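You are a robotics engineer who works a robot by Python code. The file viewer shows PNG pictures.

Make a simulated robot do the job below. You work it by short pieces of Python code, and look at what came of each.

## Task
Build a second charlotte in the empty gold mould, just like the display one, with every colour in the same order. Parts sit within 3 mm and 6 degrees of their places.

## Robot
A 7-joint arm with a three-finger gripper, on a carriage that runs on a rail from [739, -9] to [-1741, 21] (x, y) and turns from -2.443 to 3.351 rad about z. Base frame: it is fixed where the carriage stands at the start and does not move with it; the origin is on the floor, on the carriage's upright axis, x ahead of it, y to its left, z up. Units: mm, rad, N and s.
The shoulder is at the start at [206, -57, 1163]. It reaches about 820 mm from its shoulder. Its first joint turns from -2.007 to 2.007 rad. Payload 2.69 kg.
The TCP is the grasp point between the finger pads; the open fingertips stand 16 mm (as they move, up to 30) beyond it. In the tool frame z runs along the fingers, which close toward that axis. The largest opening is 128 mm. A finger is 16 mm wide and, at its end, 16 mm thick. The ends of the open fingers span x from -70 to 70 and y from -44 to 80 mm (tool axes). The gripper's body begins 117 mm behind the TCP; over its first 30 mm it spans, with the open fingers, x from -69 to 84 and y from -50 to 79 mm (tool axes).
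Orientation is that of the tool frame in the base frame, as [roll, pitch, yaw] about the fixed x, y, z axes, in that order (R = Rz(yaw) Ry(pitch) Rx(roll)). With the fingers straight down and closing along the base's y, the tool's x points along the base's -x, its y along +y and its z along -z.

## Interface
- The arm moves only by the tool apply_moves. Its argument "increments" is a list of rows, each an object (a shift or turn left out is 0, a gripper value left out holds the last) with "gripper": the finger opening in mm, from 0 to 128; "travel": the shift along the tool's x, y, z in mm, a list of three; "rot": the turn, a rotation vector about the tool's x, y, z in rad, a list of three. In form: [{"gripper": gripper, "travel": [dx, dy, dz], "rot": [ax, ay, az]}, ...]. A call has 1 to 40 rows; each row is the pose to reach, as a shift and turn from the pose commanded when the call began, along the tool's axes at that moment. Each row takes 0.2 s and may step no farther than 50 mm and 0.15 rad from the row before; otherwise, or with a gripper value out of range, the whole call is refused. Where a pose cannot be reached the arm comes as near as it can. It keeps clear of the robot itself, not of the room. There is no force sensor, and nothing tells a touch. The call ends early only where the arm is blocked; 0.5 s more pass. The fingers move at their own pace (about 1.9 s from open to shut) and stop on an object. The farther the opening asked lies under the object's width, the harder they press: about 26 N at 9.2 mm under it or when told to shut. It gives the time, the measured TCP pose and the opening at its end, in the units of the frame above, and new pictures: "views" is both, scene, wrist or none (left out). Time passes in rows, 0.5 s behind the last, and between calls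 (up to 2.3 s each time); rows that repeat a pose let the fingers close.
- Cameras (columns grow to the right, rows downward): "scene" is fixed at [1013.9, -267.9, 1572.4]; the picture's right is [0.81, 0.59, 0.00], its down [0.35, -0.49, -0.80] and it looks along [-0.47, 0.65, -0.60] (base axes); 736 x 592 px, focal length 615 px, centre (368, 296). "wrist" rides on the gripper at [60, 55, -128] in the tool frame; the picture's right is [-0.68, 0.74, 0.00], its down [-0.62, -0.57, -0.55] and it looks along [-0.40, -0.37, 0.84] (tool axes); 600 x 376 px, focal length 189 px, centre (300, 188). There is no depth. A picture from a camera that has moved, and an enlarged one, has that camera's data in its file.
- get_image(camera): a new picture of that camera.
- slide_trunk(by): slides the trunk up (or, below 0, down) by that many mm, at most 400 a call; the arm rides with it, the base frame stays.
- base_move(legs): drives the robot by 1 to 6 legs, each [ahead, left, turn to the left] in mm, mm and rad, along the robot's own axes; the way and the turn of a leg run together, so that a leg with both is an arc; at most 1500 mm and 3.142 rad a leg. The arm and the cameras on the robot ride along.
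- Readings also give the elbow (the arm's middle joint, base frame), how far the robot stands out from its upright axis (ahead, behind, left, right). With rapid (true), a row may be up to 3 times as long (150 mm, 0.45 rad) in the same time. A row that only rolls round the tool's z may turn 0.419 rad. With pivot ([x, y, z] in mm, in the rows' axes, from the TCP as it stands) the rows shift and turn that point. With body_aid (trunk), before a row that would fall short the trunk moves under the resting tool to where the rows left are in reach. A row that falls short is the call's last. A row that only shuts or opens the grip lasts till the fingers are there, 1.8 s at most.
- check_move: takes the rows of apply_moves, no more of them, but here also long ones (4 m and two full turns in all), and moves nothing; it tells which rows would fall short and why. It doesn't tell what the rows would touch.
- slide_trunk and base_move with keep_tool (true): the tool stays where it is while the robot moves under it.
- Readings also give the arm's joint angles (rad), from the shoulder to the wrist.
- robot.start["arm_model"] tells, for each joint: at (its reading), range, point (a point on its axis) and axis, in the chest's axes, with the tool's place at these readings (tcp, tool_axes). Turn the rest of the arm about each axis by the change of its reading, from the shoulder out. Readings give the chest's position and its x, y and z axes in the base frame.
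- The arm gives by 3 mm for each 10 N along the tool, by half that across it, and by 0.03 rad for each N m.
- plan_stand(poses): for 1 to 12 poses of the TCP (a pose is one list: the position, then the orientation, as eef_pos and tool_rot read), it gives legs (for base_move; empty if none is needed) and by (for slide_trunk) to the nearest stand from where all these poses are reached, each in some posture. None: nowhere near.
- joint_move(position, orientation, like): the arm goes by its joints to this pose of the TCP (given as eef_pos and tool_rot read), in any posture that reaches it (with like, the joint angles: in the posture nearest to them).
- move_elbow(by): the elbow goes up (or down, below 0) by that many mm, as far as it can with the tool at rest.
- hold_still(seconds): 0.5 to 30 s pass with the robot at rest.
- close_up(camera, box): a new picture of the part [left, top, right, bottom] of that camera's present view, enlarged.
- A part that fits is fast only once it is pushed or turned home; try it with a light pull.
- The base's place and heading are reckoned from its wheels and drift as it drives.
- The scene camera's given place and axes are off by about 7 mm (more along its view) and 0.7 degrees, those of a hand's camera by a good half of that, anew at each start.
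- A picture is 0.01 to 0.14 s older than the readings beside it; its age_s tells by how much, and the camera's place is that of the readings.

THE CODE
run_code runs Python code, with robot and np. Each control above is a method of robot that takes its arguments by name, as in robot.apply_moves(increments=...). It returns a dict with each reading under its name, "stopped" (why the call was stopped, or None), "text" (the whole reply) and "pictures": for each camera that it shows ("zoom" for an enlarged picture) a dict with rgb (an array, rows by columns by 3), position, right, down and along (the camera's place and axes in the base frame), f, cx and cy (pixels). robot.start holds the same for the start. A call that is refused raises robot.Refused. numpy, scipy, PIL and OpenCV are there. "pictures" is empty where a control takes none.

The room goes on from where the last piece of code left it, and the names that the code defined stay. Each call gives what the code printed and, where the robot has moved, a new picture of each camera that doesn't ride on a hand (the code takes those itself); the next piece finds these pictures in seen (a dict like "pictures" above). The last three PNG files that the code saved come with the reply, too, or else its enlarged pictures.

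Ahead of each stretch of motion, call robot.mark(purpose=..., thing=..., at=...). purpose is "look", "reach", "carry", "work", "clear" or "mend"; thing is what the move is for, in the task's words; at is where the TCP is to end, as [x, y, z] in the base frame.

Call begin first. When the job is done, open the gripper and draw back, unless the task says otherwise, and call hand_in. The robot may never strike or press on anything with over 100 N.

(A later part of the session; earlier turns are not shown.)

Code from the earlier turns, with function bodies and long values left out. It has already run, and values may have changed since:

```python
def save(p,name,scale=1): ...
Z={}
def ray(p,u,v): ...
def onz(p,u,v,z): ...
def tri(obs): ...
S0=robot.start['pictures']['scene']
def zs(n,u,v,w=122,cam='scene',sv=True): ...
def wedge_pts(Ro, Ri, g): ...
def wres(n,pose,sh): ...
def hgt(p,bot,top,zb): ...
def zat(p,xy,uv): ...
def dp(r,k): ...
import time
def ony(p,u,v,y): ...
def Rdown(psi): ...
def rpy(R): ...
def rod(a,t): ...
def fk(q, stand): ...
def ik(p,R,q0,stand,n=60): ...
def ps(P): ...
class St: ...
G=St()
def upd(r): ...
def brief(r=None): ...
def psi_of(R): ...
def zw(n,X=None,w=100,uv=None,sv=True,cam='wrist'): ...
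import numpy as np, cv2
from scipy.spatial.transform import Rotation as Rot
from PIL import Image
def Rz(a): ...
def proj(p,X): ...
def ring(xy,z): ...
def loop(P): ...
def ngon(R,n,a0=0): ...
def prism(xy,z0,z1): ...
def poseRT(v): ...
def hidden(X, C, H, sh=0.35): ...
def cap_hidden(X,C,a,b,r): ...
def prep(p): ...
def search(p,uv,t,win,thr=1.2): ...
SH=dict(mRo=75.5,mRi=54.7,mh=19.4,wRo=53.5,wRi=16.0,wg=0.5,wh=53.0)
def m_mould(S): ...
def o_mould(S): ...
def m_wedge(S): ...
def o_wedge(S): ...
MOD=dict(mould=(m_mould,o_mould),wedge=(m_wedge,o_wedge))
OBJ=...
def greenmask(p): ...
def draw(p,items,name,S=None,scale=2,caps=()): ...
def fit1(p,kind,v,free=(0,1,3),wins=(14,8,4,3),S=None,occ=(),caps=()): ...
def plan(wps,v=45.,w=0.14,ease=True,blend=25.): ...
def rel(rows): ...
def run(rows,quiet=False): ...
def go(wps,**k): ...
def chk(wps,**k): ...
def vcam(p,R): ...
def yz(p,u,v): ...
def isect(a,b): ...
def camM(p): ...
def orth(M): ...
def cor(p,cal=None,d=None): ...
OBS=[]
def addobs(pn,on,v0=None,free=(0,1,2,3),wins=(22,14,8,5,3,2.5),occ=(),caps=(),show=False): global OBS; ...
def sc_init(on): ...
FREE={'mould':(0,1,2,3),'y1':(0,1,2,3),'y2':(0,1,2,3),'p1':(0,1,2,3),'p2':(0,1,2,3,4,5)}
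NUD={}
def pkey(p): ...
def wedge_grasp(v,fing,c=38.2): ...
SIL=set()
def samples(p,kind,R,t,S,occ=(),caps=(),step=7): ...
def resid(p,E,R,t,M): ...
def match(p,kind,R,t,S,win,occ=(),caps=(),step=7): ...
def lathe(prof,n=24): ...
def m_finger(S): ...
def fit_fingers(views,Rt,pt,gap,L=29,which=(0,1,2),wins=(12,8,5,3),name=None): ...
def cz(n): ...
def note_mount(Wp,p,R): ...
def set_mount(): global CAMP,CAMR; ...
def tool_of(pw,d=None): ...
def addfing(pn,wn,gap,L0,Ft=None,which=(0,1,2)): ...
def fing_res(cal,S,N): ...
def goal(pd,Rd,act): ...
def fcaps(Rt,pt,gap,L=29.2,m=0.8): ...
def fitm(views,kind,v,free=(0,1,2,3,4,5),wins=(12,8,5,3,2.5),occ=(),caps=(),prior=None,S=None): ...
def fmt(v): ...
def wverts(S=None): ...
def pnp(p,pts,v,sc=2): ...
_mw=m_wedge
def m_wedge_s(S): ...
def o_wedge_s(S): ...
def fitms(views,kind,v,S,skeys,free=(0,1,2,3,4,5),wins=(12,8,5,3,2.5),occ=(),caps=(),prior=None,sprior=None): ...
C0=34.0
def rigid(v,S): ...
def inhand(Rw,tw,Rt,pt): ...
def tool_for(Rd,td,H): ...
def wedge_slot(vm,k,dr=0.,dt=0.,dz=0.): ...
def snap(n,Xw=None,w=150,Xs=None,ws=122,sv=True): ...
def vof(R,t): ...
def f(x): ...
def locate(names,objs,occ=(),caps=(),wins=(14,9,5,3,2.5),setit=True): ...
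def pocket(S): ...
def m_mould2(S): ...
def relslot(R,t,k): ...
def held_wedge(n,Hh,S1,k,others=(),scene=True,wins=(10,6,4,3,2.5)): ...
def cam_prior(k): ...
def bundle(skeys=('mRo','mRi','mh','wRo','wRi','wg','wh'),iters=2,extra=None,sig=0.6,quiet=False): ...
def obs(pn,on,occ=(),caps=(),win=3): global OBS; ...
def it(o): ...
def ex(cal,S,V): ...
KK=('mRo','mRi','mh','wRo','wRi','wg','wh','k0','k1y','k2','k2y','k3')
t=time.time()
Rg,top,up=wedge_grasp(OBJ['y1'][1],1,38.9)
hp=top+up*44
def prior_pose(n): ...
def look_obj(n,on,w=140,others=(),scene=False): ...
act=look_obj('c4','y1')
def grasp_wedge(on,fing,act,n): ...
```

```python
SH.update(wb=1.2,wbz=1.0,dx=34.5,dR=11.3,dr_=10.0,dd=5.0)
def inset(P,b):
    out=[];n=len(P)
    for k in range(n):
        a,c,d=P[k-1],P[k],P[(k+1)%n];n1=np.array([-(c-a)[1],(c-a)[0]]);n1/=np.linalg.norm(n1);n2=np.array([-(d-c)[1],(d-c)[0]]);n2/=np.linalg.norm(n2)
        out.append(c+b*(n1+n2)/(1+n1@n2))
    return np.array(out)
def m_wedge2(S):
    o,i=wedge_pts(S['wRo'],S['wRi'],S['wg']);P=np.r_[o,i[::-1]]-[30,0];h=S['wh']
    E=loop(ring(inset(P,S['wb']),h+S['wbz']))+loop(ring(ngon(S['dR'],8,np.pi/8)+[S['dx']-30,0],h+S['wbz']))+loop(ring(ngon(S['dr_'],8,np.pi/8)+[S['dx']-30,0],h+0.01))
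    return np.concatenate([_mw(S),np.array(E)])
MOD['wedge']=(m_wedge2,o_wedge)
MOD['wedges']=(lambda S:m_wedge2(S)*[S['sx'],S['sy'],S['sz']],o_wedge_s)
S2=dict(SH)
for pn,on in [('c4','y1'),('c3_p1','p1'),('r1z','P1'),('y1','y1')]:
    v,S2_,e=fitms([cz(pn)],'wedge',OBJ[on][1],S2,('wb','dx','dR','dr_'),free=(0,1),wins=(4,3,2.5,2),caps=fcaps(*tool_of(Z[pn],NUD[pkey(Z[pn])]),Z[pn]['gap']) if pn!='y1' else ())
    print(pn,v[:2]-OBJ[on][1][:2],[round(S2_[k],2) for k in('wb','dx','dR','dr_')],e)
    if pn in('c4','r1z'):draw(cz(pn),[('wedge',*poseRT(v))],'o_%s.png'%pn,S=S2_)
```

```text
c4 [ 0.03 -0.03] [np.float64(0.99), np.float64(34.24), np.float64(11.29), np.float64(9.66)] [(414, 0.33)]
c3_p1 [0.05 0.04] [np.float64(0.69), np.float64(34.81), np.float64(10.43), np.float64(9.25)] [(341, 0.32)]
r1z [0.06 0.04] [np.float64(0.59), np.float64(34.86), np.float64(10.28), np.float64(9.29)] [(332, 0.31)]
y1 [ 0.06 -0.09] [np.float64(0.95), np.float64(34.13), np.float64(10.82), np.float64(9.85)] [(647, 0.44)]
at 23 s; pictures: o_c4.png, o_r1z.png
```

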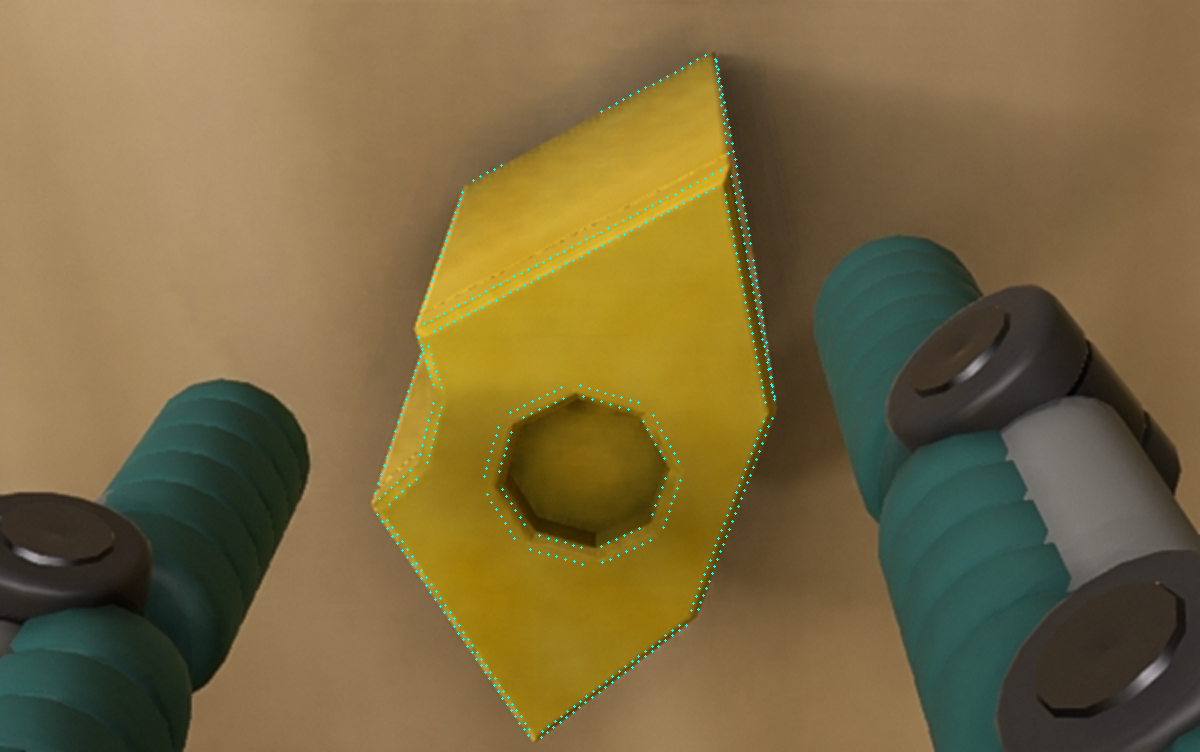

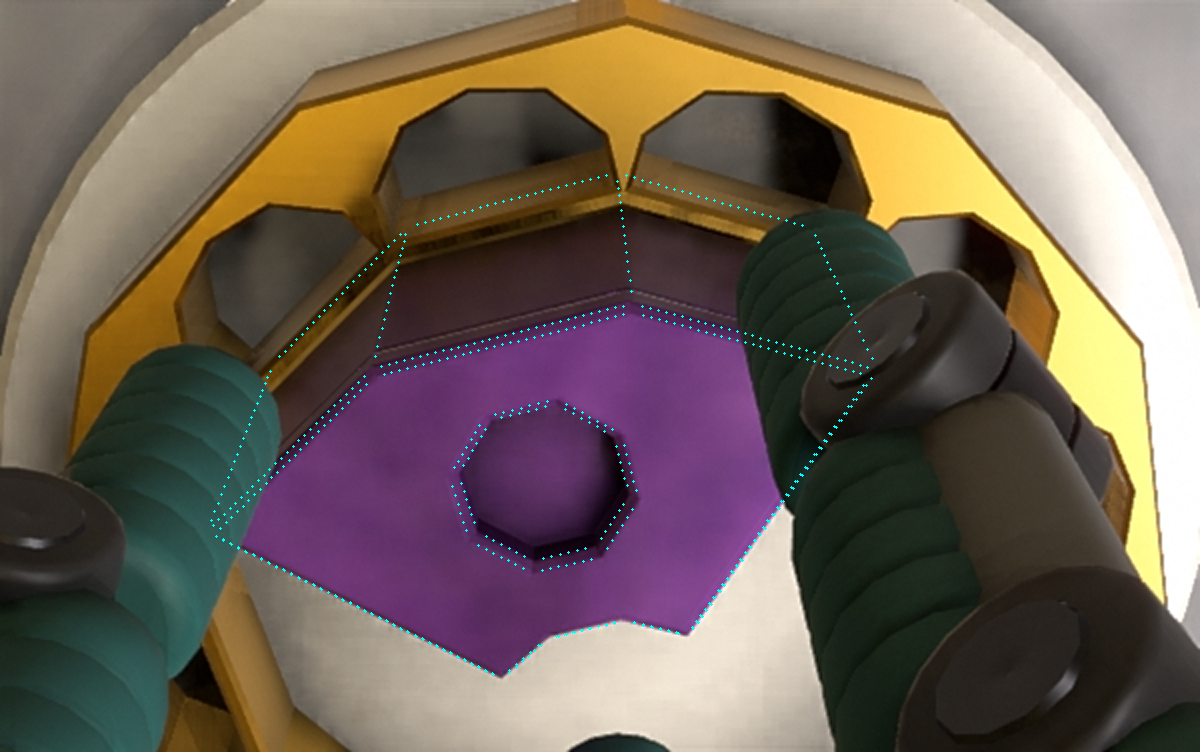

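```python
SH.update(wb=0.9,wbz=0.9,dx=34.6,dR=10.45,dr_=9.3)
def fit_held(views,Rt,pt,H,caps,occ=(),sxs=(0.86,0.89,0.92,0.95),prior=np.array([1.,1,1.,.02,.015,.015]),wins=(10,6,4,2.5,2)):
    best=None;Rw,tw=Rt@H[0],pt+Rt@H[1]
    for sx in sxs:
        v=vof(Rw,tw+Rw@[(C0-30)*(1-sx),0,0])
        v1,S1,e=fitms(views,'wedges',v,dict(SH,sx=sx),('sx',),caps=caps,occ=occ,wins=wins,prior=prior,sprior=0.03)
        E=MOD['wedges'][0](S1);sc=0
        for p in views:
            M=match(p,'wedges',*poseRT(v1),S1,2,occ,caps,step=5);r=resid(p,E,*poseRT(v1),M);sc+=np.sum(np.sqrt(M[4])*np.exp(-r*r/0.72))
        if best is None or sc>best[0]: best=(sc,v1,S1,e)
    return best[1:]
Rt,pt=prior_pose('g2');caps=fcaps(Rt,pt,G.gap,m=1.5)
Rg,top,up=wedge_grasp(OBJ['y1'][1],1,38.9);Hn=inhand(*poseRT(OBJ['y1'][1]),Rg,top+up*6.0)
v1,S1,e=fit_held([cz('g2')],Rt,pt,Hn,caps);Hh=inhand(*rigid(v1,S1),Rt,pt);print(S1['sx'],e,Hh[1],Hn[1],np.degrees(Rot.from_matrix(Hh[0]@Hn[0].T).as_rotvec()))
draw(cz('g2'),[('wedges',*poseRT(v1))],'o.png',S=S1,caps=caps)
```

```text
0.9034885468997612 [(302, 0.33)] [ 7.98 -4.38 59.  ] [ 7.71 -4.45 58.59] [-0.27 -0.    0.64]
at 23 s; pictures: o.png
```

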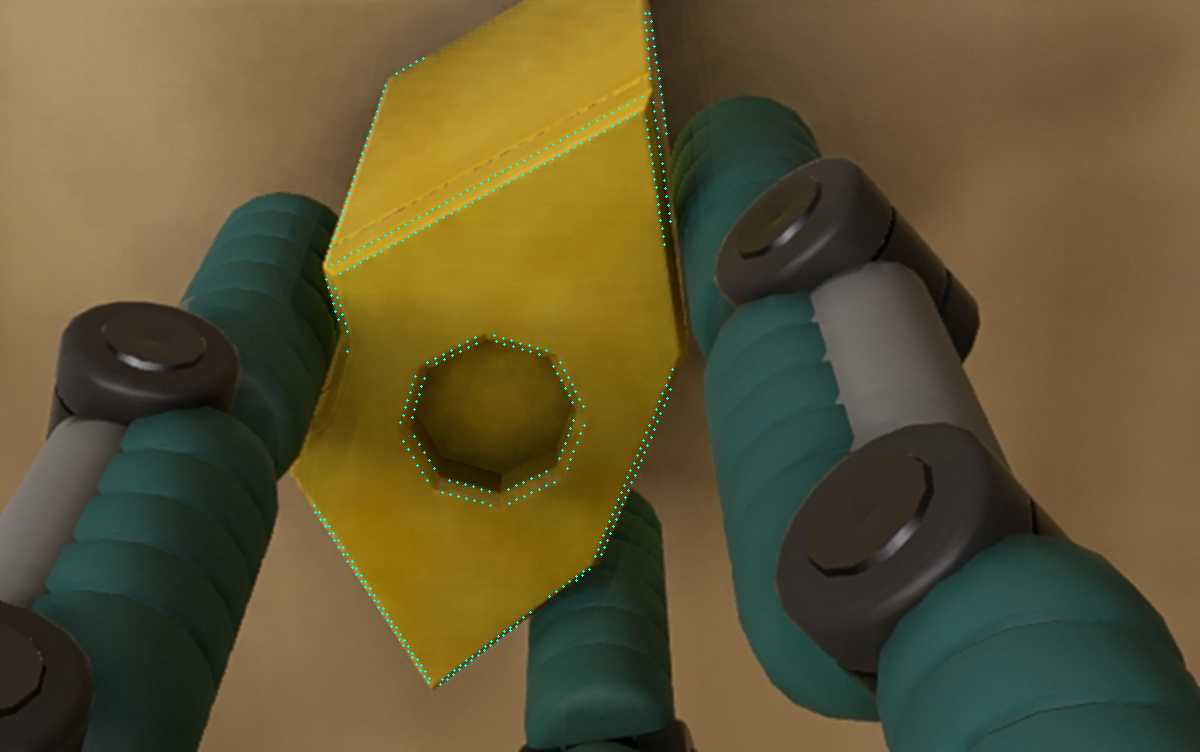

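```python
def rmix(Ra,Rb,u,sgn=None):
    rv=Rot.from_matrix(Rb@Ra.T).as_rotvec();return Rot.from_rotvec(rv*u).as_matrix()@Ra
def held_wedge(n,Hh,S1,k,others=(),scene=True):
    snap(n,w=230,Xs=[*OBJ['mould'][1][:2],905],sv=False,ws=122 if scene else 0);zw(n+'z',G.p+G.R@[0,0,22],140,sv=False)
    Rt,pt=prior_pose(n);caps=fcaps(Rt,pt,G.gap,m=2)
    Rt,pt=locate([n,n+'z'],['mould']+list(others),occ=[('wedge',Rt@Hh[0],pt+Rt@Hh[1])],caps=caps);caps=fcaps(Rt,pt,G.gap)
    occ=[it(o) for o in ['mould']+list(others)]
    views=[cz(n+'z')]+([cz(n+'s')] if scene else [])
    v1,S1,e=fit_held(views,Rt,pt,Hh,caps,occ,sxs=(S1['sx']-0.015,S1['sx']+0.015))
    print('tool',pt,'vs cmd',pt-G.cp,'| sx',round(S1['sx'],3),e,'| rel slot',relslot(*rigid(v1,S1),k))
    H2=inhand(*rigid(v1,S1),Rt,pt);print('in hand',H2[1],'change',H2[1]-Hh[1],np.degrees(Rot.from_matrix(H2[0]@Hh[0].T).as_rotvec()))
    for j,p in enumerate(views): draw(p,[('wedges',*poseRT(v1))]+occ,'o%d.png'%j,S=S1,caps=caps)
    return Rt,pt,H2,S1,v1
pd,Rd=tool_for(*wedge_slot(OBJ['mould'][1],1,dr=1.5,dt=-2.1,dz=28),Hh)
pc=pd-[0,1.5,-1];Rc=Rd
robot.mark(purpose='carry',thing='middle yellow wedge',at=list(pd-[0,0,26]))
p0=G.cp.copy();R0c=G.cR.copy()
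go([(p0+[-3,0,20],R0c,None,16),(p0+[-40,3,42],rmix(R0c,Rc,0.12),None,35),(pc+[45,18,10],Rc,None,40),(pc,Rc,None,18)])
Rt,pt,Hh,S1,v1=held_wedge('h2',Hh,S1,1,['P1'])
```

```text
t 27.7 p [405.4 406.6 957.2] err [-2.69  0.08 -1.31] rerr(mrad) [-6.1  3.4 -1. ] gap 40.9 q [ 0.47 -1.5   0.6   1.89 -0.2   0.76  0.22] stop None
locate h2 [-0.71 -0.68 -0.02] [ 0.08 -0.04  0.08] 560 0.28
tool [406.35 406.53 957.43] vs cmd [-1.73  0.01 -1.08] | sx 0.88 [(314, 0.6), (201, 0.47)] | rel slot [-0.4  -0.21 28.02] [-0.61  0.03  0.49]
in hand [ 8.22 -4.84 58.94] change [ 0.25 -0.46 -0.06] [0.28 0.13 0.5 ]
at 28 s; pictures: scene, o0.png, o1.png
```

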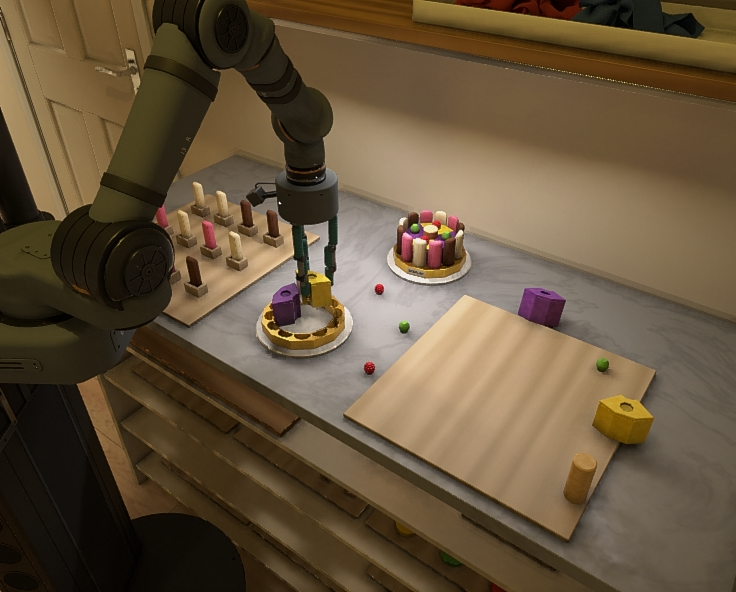

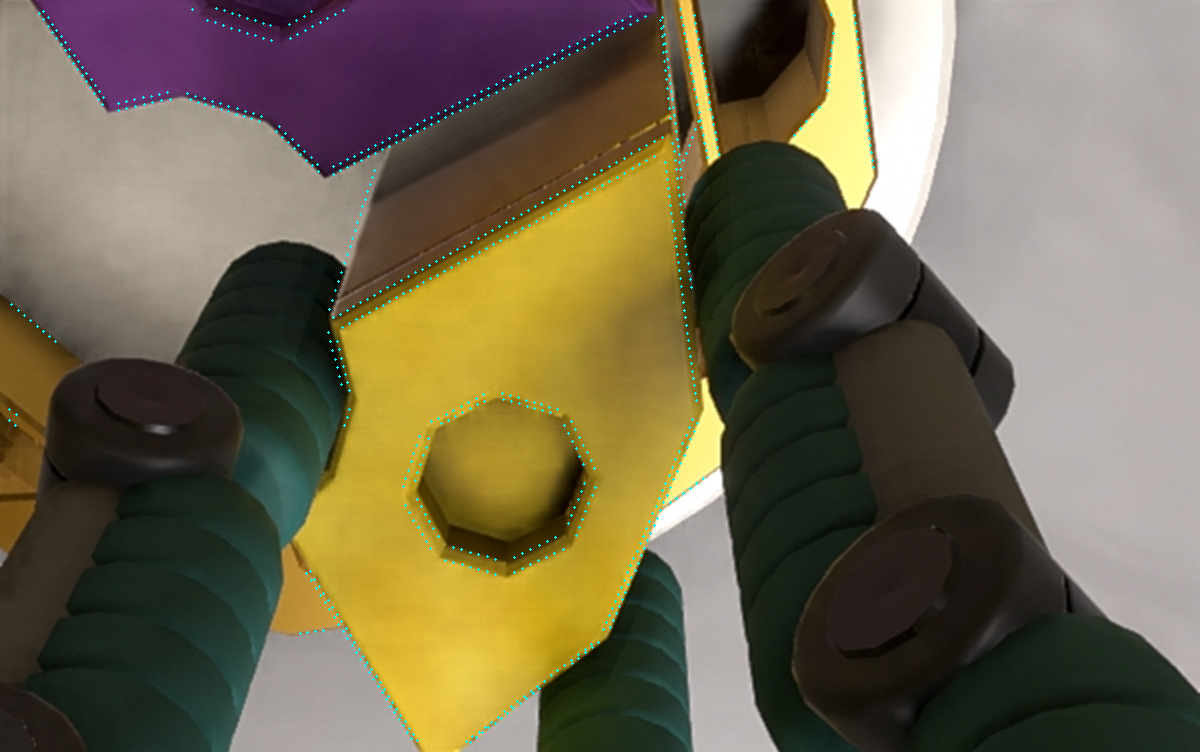

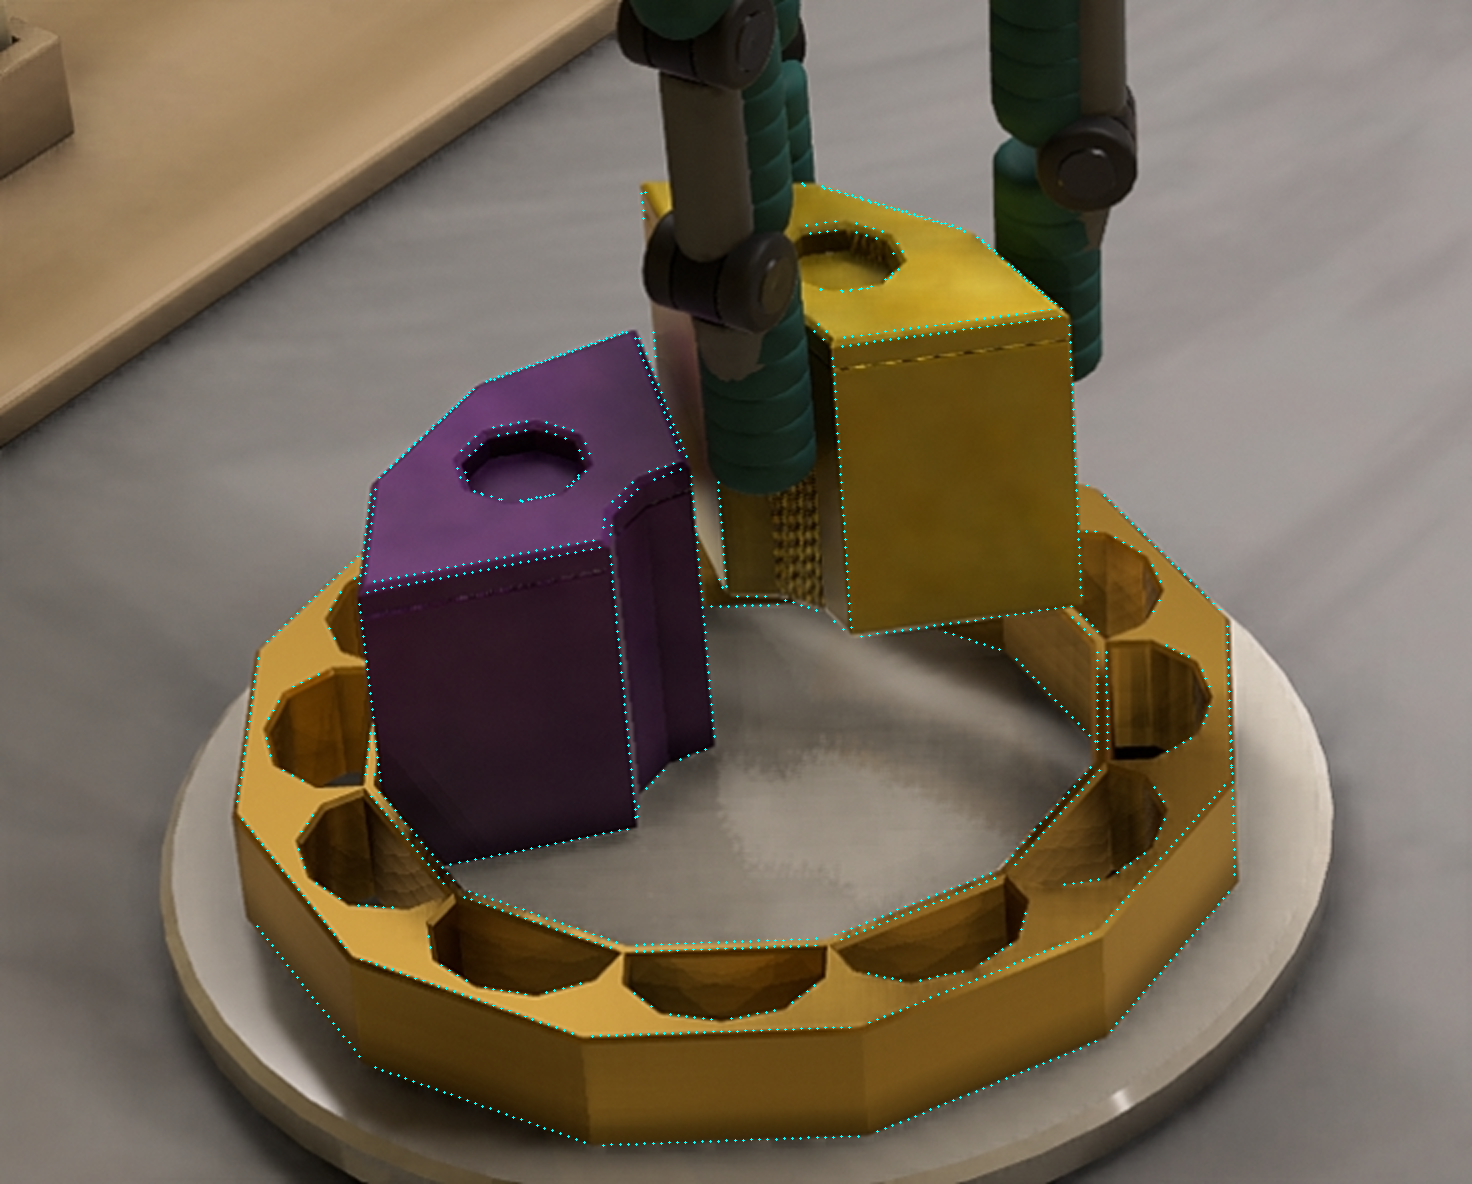

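```python
def slot_cmd(k,Hh,act,**kw):
    pd,Rd=tool_for(*wedge_slot(OBJ['mould'][1],k,**kw),Hh);return goal(pd,Rd,act)
a=slot_cmd(1,Hh,(Rt,pt),dr=-0.6,dz=22);b=slot_cmd(1,Hh,(Rt,pt),dr=-0.6,dz=12);c=slot_cmd(1,Hh,(Rt,pt),dr=0.1,dz=1.2)
go([(*a,None,6),(*b,None,7),(*c,None,7)])
Rt,pt,Hh,S1,v1=held_wedge('h2b',Hh,S1,1,['P1'])
```

```text
t 29.1 p [406.6 406.9 931. ] err [-1.15  0.43 -0.77] rerr(mrad) [-1.4  0.9 -5.7] gap 40.1 q [ 0.49 -1.52  0.67  1.91 -0.17  0.65  0.24] stop None
locate h2b [ 0.62 -0.48  0.49] [-0.09  0.58 -0.01] 647 0.42
tool [407.35 406.18 931.4 ] vs cmd [-0.4  -0.29 -0.38] | sx 0.859 [(294, 0.48), (194, 0.39)] | rel slot [-0.09 -1.12  1.91] [-0.31  0.19 -0.1 ]
in hand [ 8.24 -4.59 58.9 ] change [ 0.02  0.25 -0.04] [-0.19  0.21  0.26]
at 29 s; pictures: scene, o0.png, o1.png
```

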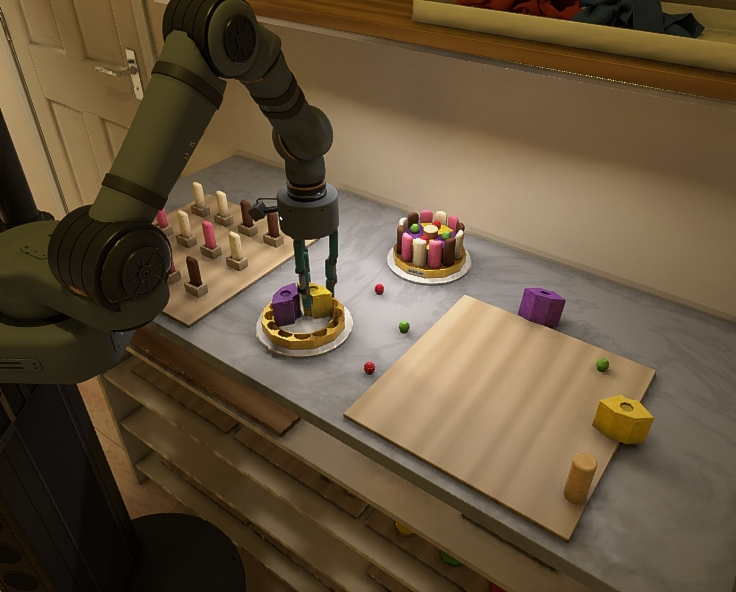

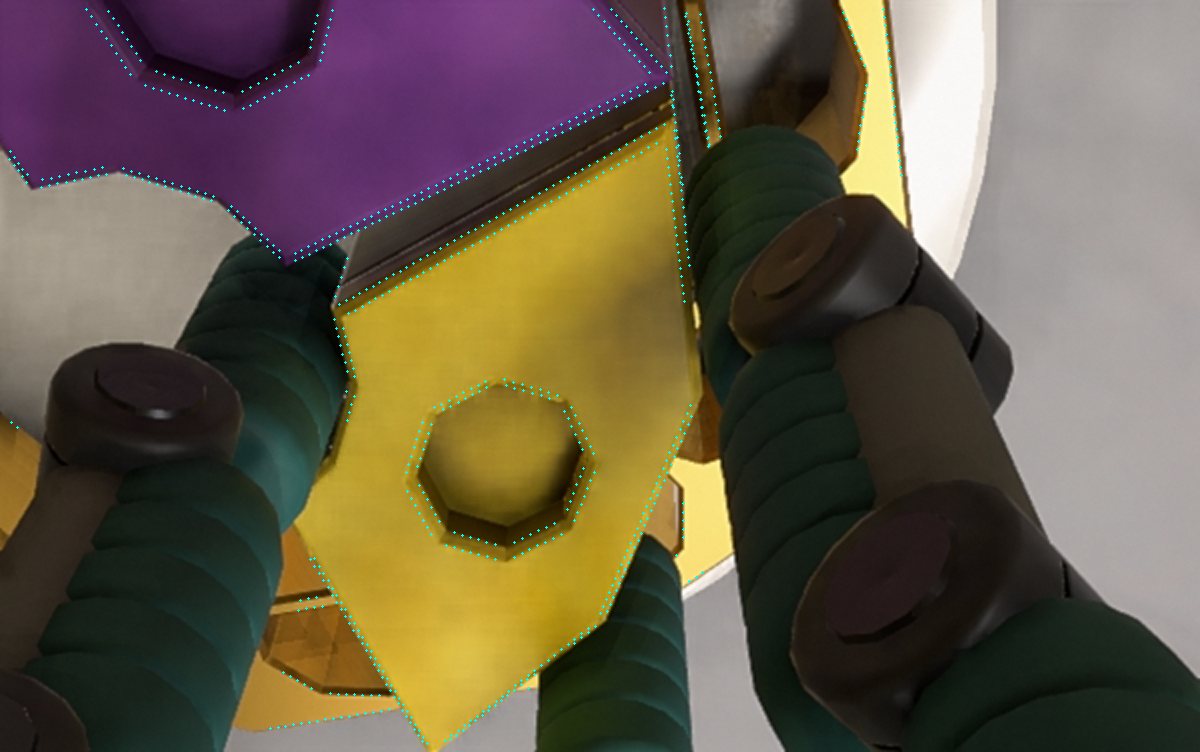

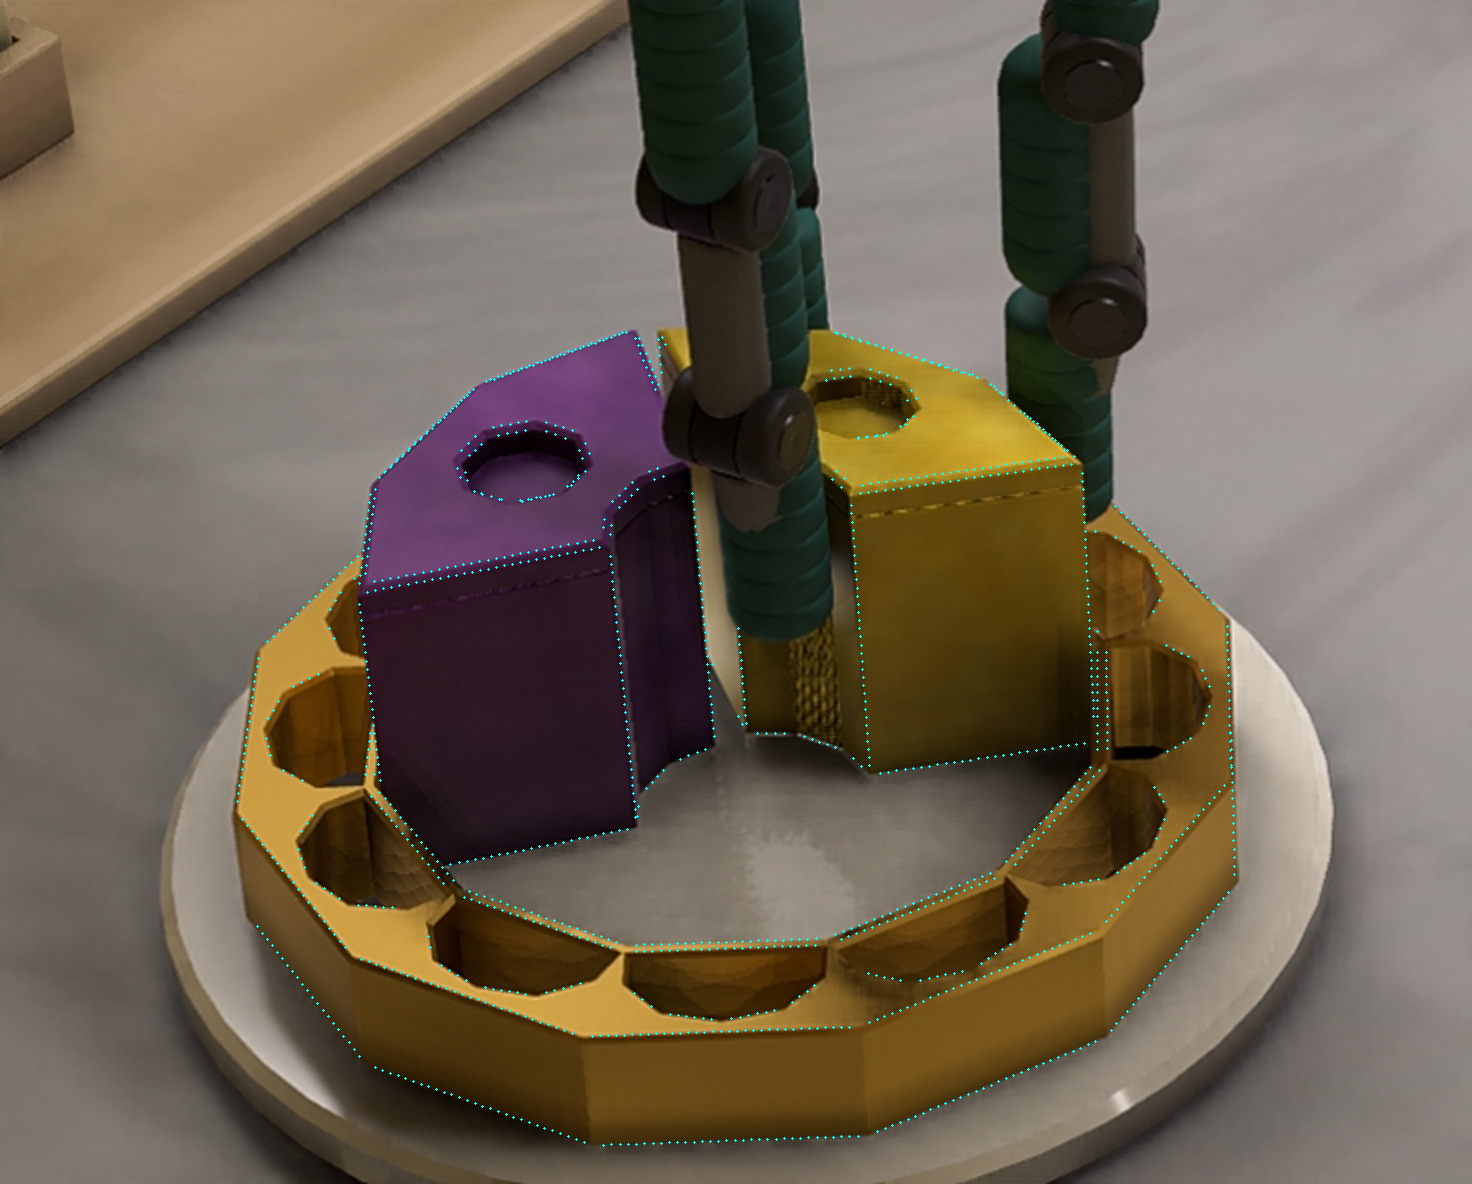

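```python
c=slot_cmd(1,Hh,(Rt,pt),dr=0.0,dt=0.4,dz=2.0)
run([(*c,39),(*c,39)],quiet=True)
robot.mark(purpose='clear',thing='middle yellow wedge',at=list(G.cp+[0,0,50]))
p0=G.cp.copy();R0c=G.cR.copy()
run([(p0,R0c,53)]+plan([(p0+[0,0,28],R0c,53,14),(p0+[0,0,55],R0c,62,25)]))
def after_wedge(n,name,k,others,scene=True):
    snap(n,w=230,Xs=[*OBJ['mould'][1][:2],905],Xw=[*OBJ['mould'][1][:2],905],sv=False,ws=122 if scene else 0)
    Rt,pt=prior_pose(n);caps=fcaps(Rt,pt,G.gap,m=2)
    OBJ[name]=['wedge',vof(*wedge_slot(OBJ['mould'][1],k,0,0,1.9))];FREE[name]=(0,1,2,3)
    Rt,pt=locate([n],['mould'],occ=[it(o) for o in others+[name]],caps=caps);print('tool-cmd',pt-G.cp)
    views=[cz(n)]+([cz(n+'s')] if scene else [])
    for o in others+[name]:
        occ=[it(x) for x in ['mould']+others+[name] if x!=o]
        v1,S1,e=fitms(views,'wedges',OBJ[o][1],SH,('sx',),free=(0,1,2,3) if scene else (0,1,3),caps=caps,occ=occ,wins=(8,5,3,2.5,2));OBJ[o][1]=v1
        print(o,round(S1['sx'],3),e,relslot(*poseRT(v1),SLOT[o]))
    for j,p in enumerate(views): draw(p,[it(x) for x in ['mould']+others+[name]],'o%d.png'%j,caps=caps)
    return Rt,pt
SLOT=dict(P1=2,Y1=1,P2=0,Y2=3)
act=after_wedge('r2','Y1',1,['P1'])
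```

```text
t 31.7 p [405.9 406.8 985.7] err [-0.07  0.4  -1.14] rerr(mrad) [ 5.7  0.2 -1.1] gap 61.8 q [ 0.45 -1.49  0.52  1.9  -0.23  0.83  0.2 ] stop None
locate r2 [1.35 0.14 0.09] [ 0.08 -0.58 -0.23] 369 0.21
tool-cmd [ 0.38  0.04 -1.28]
P1 1.007 [(202, 0.56), (287, 0.27)] [0.06 0.26 1.75] [0.16 0.   0.  ]
Y1 1.007 [(188, 0.48), (287, 0.29)] [-0.12 -0.52  1.62] [-0.82  0.    0.  ]
at 32 s; pictures: scene, o0.png, o1.png
```

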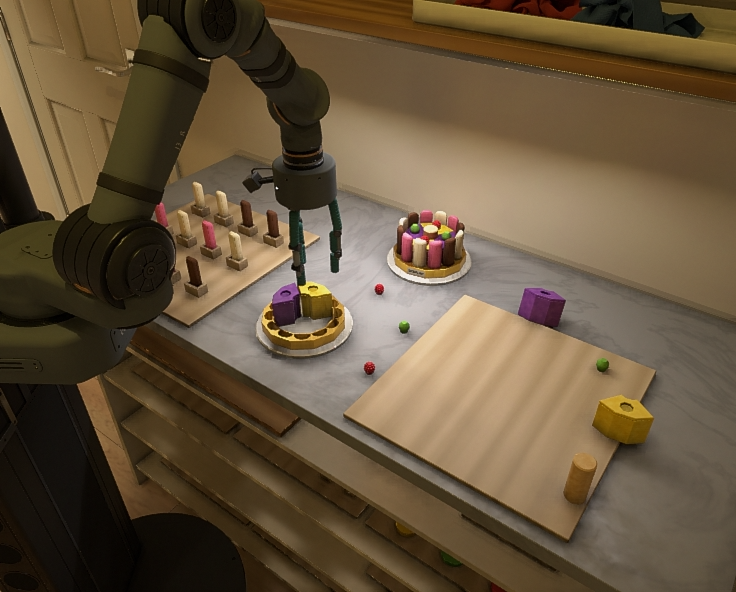

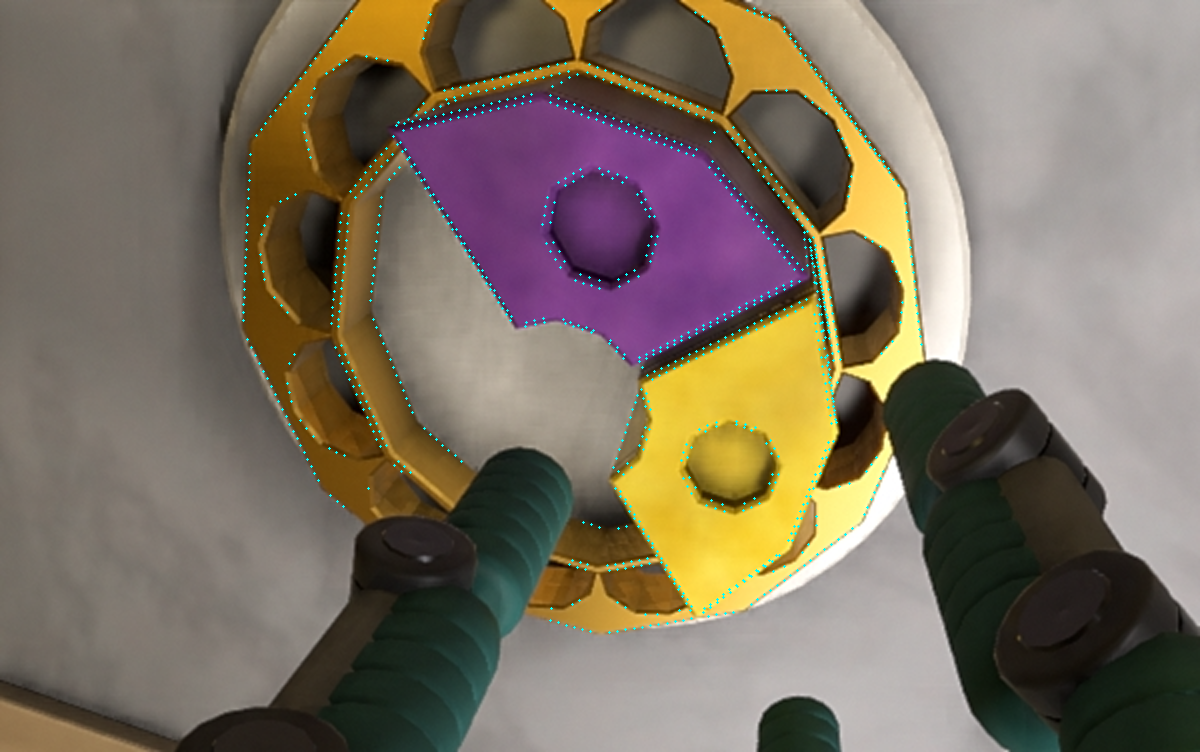

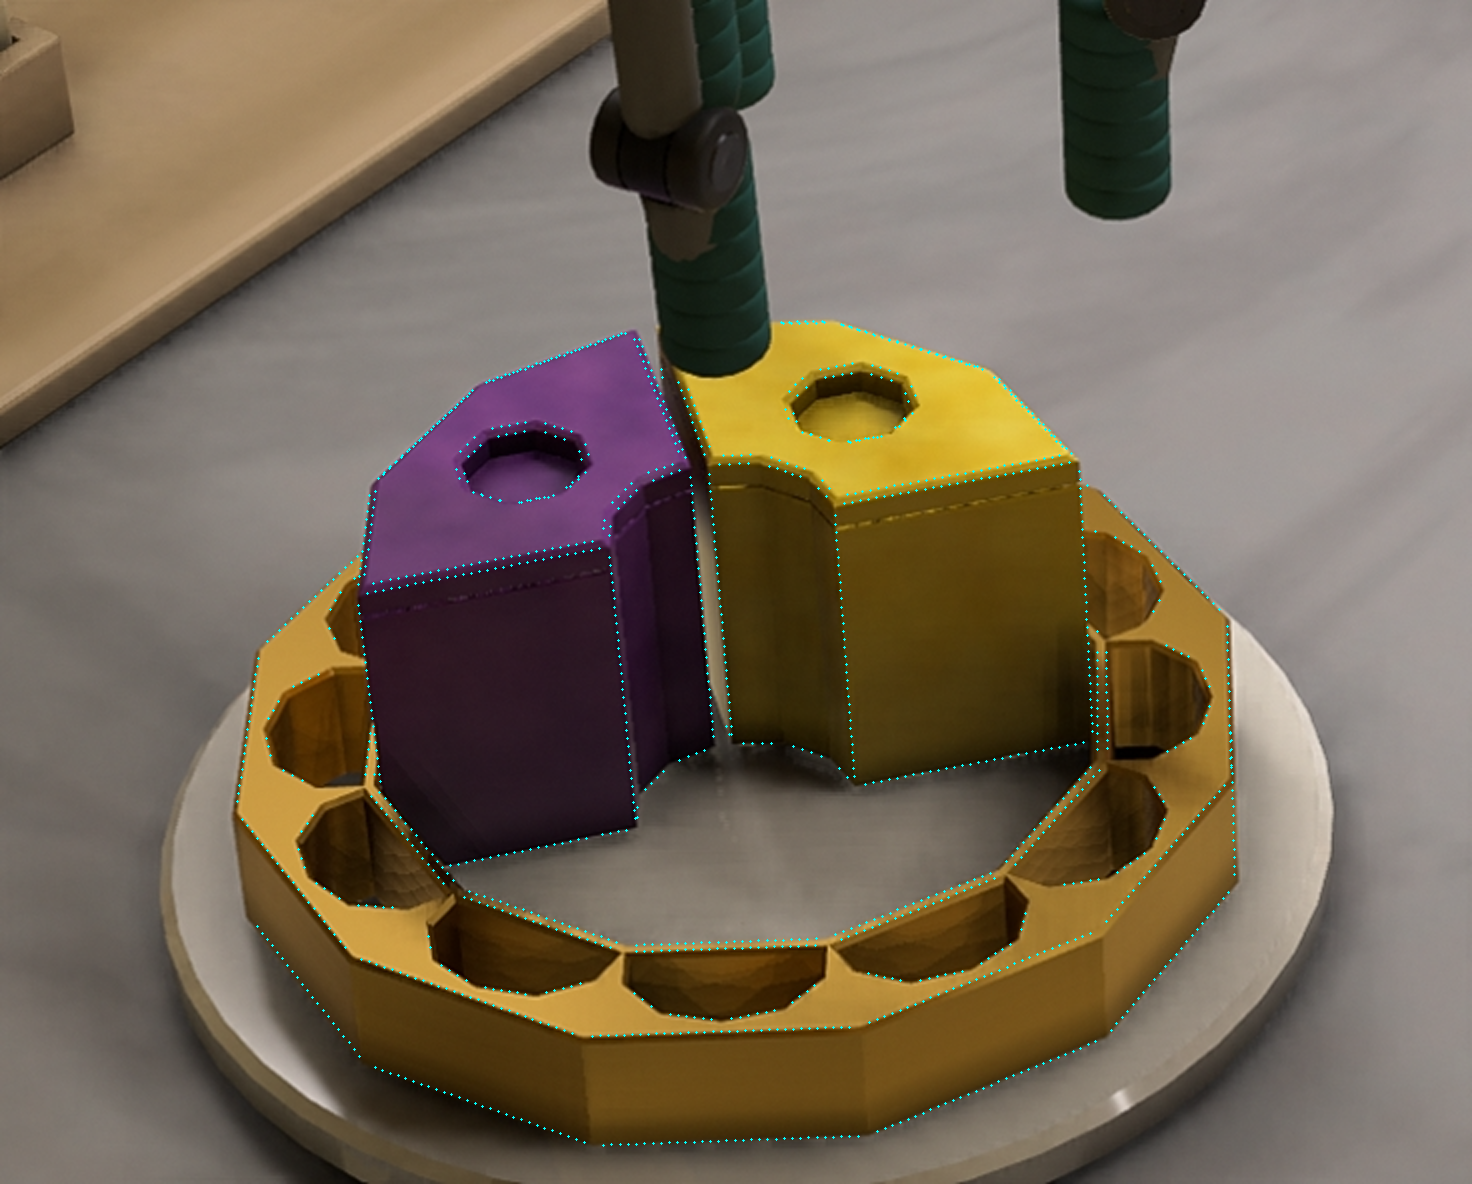

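```python
def stand_of(r): c=r['chest position'];a=r['chest axes'][0];return (c[0],c[1],np.arctan2(a[1],a[0]),c[2])
def arm_spheres(q,st):
    T,pts,axs=fk(q,st);S=[]
    sh,el,fa,wr=pts[2],pts[3],pts[4],pts[5]
    for u in np.linspace(0,1,8): S.append((sh+(el-sh)*u,40))
    for s_ in(-25,25): S.append((el+axs[3]*s_,50))
    f0=fa-axs[4]*50
    for u in np.linspace(0,0.35,4): S.append((f0+(wr-f0)*u,42))
    for u in np.linspace(0.4,1,7): S.append((f0+(wr-f0)*u,36))
    S.append((wr,48))
    for d,r_ in((60,38),(100,40),(130,58)): S.append((wr+T[:3,2]*d,r_))
    return S
p=cor(seen['scene']);im=cv2.resize(np.asarray(p['rgb']).astype(np.uint8),None,fx=2,fy=2,interpolation=cv2.INTER_CUBIC)
for c,r_ in arm_spheres(G.q,stand_of(G.r)):
    u=proj(p,c)[0]*2;cv2.circle(im,(int(u[0]),int(u[1])),int(2*p['f']*r_/((c-p['position'])@p['along'])),(0,255,255),1)
Image.fromarray(np.clip((im[:700,:900]/255.)**0.7*255,0,255).astype(np.uint8)).save('o.png')
def shelf_clear(q,st):
    return min(np.hypot(max(560-c[1],0),max(1303-c[2],0))-r_ for c,r_ in arm_spheres(q,st))
for fing in (2,):
  Rg,top,up=wedge_grasp(OBJ['p2'][1],fing,38.9);print(top,up)
  for st in [(620,-8,1.57,1183),(620,-8,1.57,1130),(620,-8,1.57,1080),(560,-8,1.57,1130),(680,-8,1.57,1130),(620,-8,1.3,1130)]:
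    for frac in (1,0.5,0):
        Rf=rmix(Rdown(psi_of(Rg)),Rg,frac);out=[]
        for d in (40,5):
            q=np.array([0.45,-1.0,0.8,1.3,-0.3,1.1,0.2]);q,e,pts=ik(top+up*d,Rf,q,st,n=150)
            out.append((q.round(2).tolist()[:4],round(e,1),int(shelf_clear(q,st)),pts[3].round(0).tolist()))
        print(st,frac,out)
```

```text
[752.45 632.9  920.67] [0.   0.25 0.97]
(620, -8, 1.57, 1183) 1 [([0.29, -0.11, 1.26, 0.49], np.float64(0.0), 2, [713.0, 483.0, 1238.0]), ([0.39, -0.25, 1.24, 0.68], np.float64(0.0), 8, [721.0, 477.0, 1243.0])]
(620, -8, 1.57, 1183) 0.5 [([0.54, -0.43, 1.05, 0.92], np.float64(0.0), -27, [729.0, 452.0, 1295.0]), ([0.6, -0.5, 1.08, 1.0], np.float64(0.0), -7, [733.0, 451.0, 1287.0])]
(620, -8, 1.57, 1183) 0 [([0.7, -0.64, 0.94, 1.15], np.float64(0.0), -21, [738.0, 424.0, 1324.0]), ([0.75, -0.69, 0.98, 1.21], np.float64(0.0), -2, [741.0, 425.0, 1313.0])]
(620, -8, 1.57, 1130) 1 [([0.2, -0.0, 1.26, 0.27], np.float64(2.7), 24, [707.0, 484.0, 1185.0]), ([0.35, -0.2, 1.16, 0.63], np.float64(0.0), 30, [717.0, 473.0, 1212.0])]
(620, -8, 1.57, 1130) 0.5 [([0.49, -0.37, 0.98, 0.84], np.float64(0.0), -7, [725.0, 446.0, 1261.0]), ([0.57, -0.47, 0.99, 0.97], np.float64(0.0), 8, [730.0, 442.0, 1258.0])]
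(620, -8, 1.57, 1130) 0 [([0.67, -0.59, 0.85, 1.09], np.float64(0.0), -7, [735.0, 414.0, 1292.0]), ([0.72, -0.66, 0.88, 1.19], np.float64(0.0), 13, [739.0, 413.0, 1286.0])]
(620, -8, 1.57, 1080) 1 [([0.38, -0.24, 1.18, 0.24], np.float64(13.3), 25, [702.0, 478.0, 1163.0]), ([0.25, -0.06, 1.16, 0.43], np.float64(0.0), 58, [710.0, 476.0, 1164.0])]
(620, -8, 1.57, 1080) 0.5 [([0.41, -0.27, 0.95, 0.7], np.float64(0.0), 15, [720.0, 447.0, 1220.0]), ([0.52, -0.41, 0.92, 0.89], np.float64(0.0), 28, [727.0, 437.0, 1225.0])]
(620, -8, 1.57, 1080) 0 [([0.61, -0.52, 0.79, 1.0], np.float64(0.0), 8, [731.0, 409.0, 1256.0]), ([0.68, -0.61, 0.8, 1.12], np.float64(0.0), 29, [736.0, 404.0, 1254.0])]
(560, -8, 1.57, 1130) 1 [([0.48, -0.26, 1.33, 0.1], np.float64(14.7), 25, [681.0, 475.0, 1191.0]), ([0.29, -0.0, 1.32, 0.27], np.float64(2.9), 58, [686.0, 478.0, 1167.0])]
(560, -8, 1.57, 1130) 0.5 [([0.49, -0.25, 1.06, 0.68], np.float64(0.0), 2, [697.0, 450.0, 1241.0]), ([0.58, -0.36, 1.05, 0.84], np.float64(0.0), 17, [703.0, 443.0, 1243.0])]
(560, -8, 1.57, 1130) 0 [([0.69, -0.5, 0.9, 0.99], np.float64(0.0), -2, [708.0, 416.0, 1281.0]), ([0.75, -0.57, 0.92, 1.1], np.float64(0.0), 17, [712.0, 413.0, 1275.0])]
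(680, -8, 1.57, 1130) 1 [([0.22, -0.14, 1.14, 0.54], np.float64(0.0), 14, [735.0, 480.0, 1219.0]), ([0.34, -0.3, 1.11, 0.75], np.float64(0.0), 20, [744.0, 472.0, 1228.0])]
(680, -8, 1.57, 1130) 0.5 [([0.46, -0.45, 0.94, 0.92], np.float64(0.0), -12, [752.0, 446.0, 1270.0]), ([0.53, -0.54, 0.96, 1.03], np.float64(0.0), 4, [756.0, 443.0, 1266.0])]
(680, -8, 1.57, 1130) 0 [([0.62, -0.66, 0.83, 1.15], np.float64(0.0), -9, [762.0, 415.0, 1298.0]), ([0.67, -0.73, 0.86, 1.23], np.float64(0.0), 10, [765.0, 415.0, 1291.0])]
(620, -8, 1.3, 1130) 1 [([-0.1, -0.0, 1.26, 0.27], np.float64(2.0), 24, [713.0, 484.0, 1185.0]), ([0.08, -0.23, 1.16, 0.63], np.float64(0.0), 30, [725.0, 472.0, 1212.0])]
(620, -8, 1.3, 1130) 0.5 [([0.23, -0.42, 0.99, 0.83], np.float64(0.0), -6, [734.0, 445.0, 1259.0]), ([0.32, -0.53, 1.0, 0.94], np.float64(0.0), 10, [739.0, 441.0, 1255.0])]
(620, -8, 1.3, 1130) 0 [([0.42, -0.66, 0.87, 1.06], np.float64(0.0), -5, [745.0, 413.0, 1288.0]), ([0.48, -0.74, 0.9, 1.15], np.float64(0.0), 16, [748.0, 411.0, 1281.0])]
at 32 s; pictures: o.png
```

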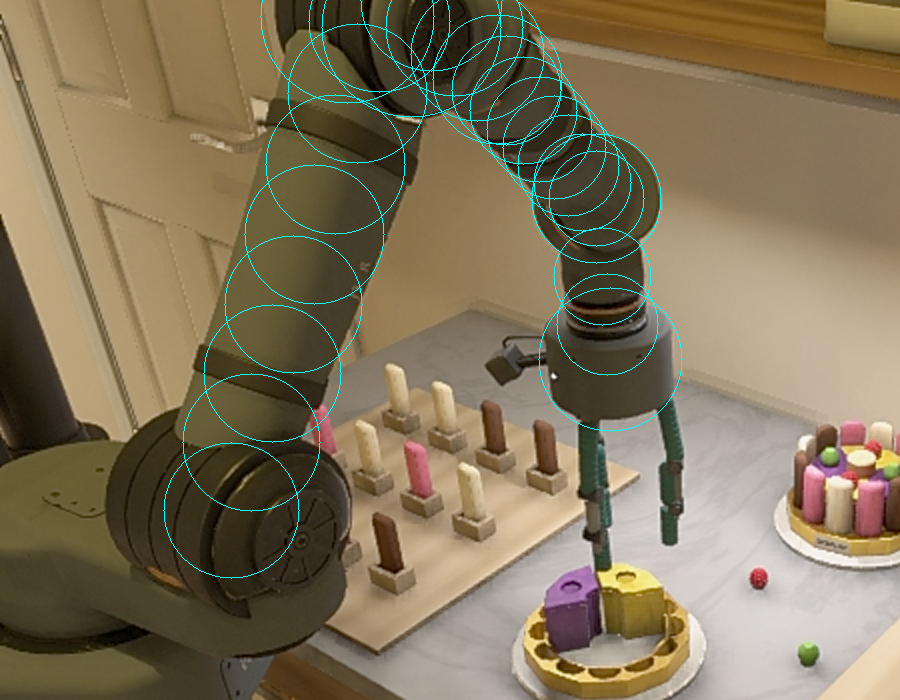

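```python
ZB=871.3
SH.update(pR=15.,ph=71.5,pc=2.0,gR=9.6,gz=12.5,gh=22.,gt=4.3,gb=7.2,rR=9.6)
def m_peg(S): return lathe([(S['pR']-S['pc'],0),(S['pR'],S['pc']),(S['pR'],S['ph']-S['pc']),(S['pR']-S['pc'],S['ph'])],48)
MOD['peg']=(m_peg,lambda S:[prism(ngon(S['pR'],16),0,S['ph'])]);SIL.add('peg')
def m_green(S): return lathe([(S['gb'],0),(S['gR'],S['gz']),(S['gR']*0.8,(S['gz']+S['gh'])/2+1.2),(S['gt'],S['gh'])],16)
MOD['green']=(m_green,lambda S:[prism(ngon(9.5,10),0,21)]);SIL.add('green')
def m_red(S): return lathe([(6.5,0),(S['rR']*.85,5),(S['rR'],S['gz']),(S['rR']*0.83,(S['gz']+S['gh'])/2+1.2),(S['gt']+1,S['gh'])],16)
MOD['red']=(m_red,lambda S:[prism(ngon(9.5,10),0,21)]);SIL.add('red')
X=onz(cz('peg'),412,140,ZB+71.5)
v,S2,e=fitms([cz('peg')],'peg',[X[0],X[1],ZB,0,0,0],SH,('pR','ph','pc'),free=(0,1),wins=(14,8,5,3,2.5));print(v[:3],[S2[k] for k in('pR','ph','pc')],e);OBJ['peg']=['peg',v]
draw(cz('peg'),[it('peg')],'o0.png',S=S2,scale=1)
for k in('pR','ph','pc'):SH[k]=S2[k]
zw('berA',uv=(392,328),w=122,cam='scene',sv=False);zw('berg',uv=(404,326),w=40,cam='scene');zw('berr',uv=(369,368),w=40,cam='scene')
for n,kind,uv,z in [('r1','red',(292,35),865.3),('g1','green',(442,262),865.3),('r2','red',(232,509),865.3)]:
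    X=onz(cz('ber'),*uv,z+22);OBJ['b'+n]=[kind,np.array([X[0],X[1],z,0,0,0])];print(n,X)
X=onz(cz('berA'),442,262,887.3);print(X)
u=proj(cor(S0),onz(cor(S0),602,362,ZB+16))[0];X=onz(cor(S0),602.3,364.5,ZB+12);OBJ['bg2']=['green',np.array([X[0],X[1],ZB,0,0,0])];print(X)
```

```text
[ 228.76 5972.46  871.3 ] [np.float64(163.0787948656428), np.float64(-13326.040164812483), np.float64(-7041.028698254641)] [(0, None)]
r1 [468.14 524.73 887.3 ]
g1 [569.5  455.93 887.3 ]
r2 [580.97 334.1  887.3 ]
[569.5  455.93 887.3 ]
[889.54 554.91 883.3 ]
at 32 s; pictures: o0.png, berg.png, berr.png
```

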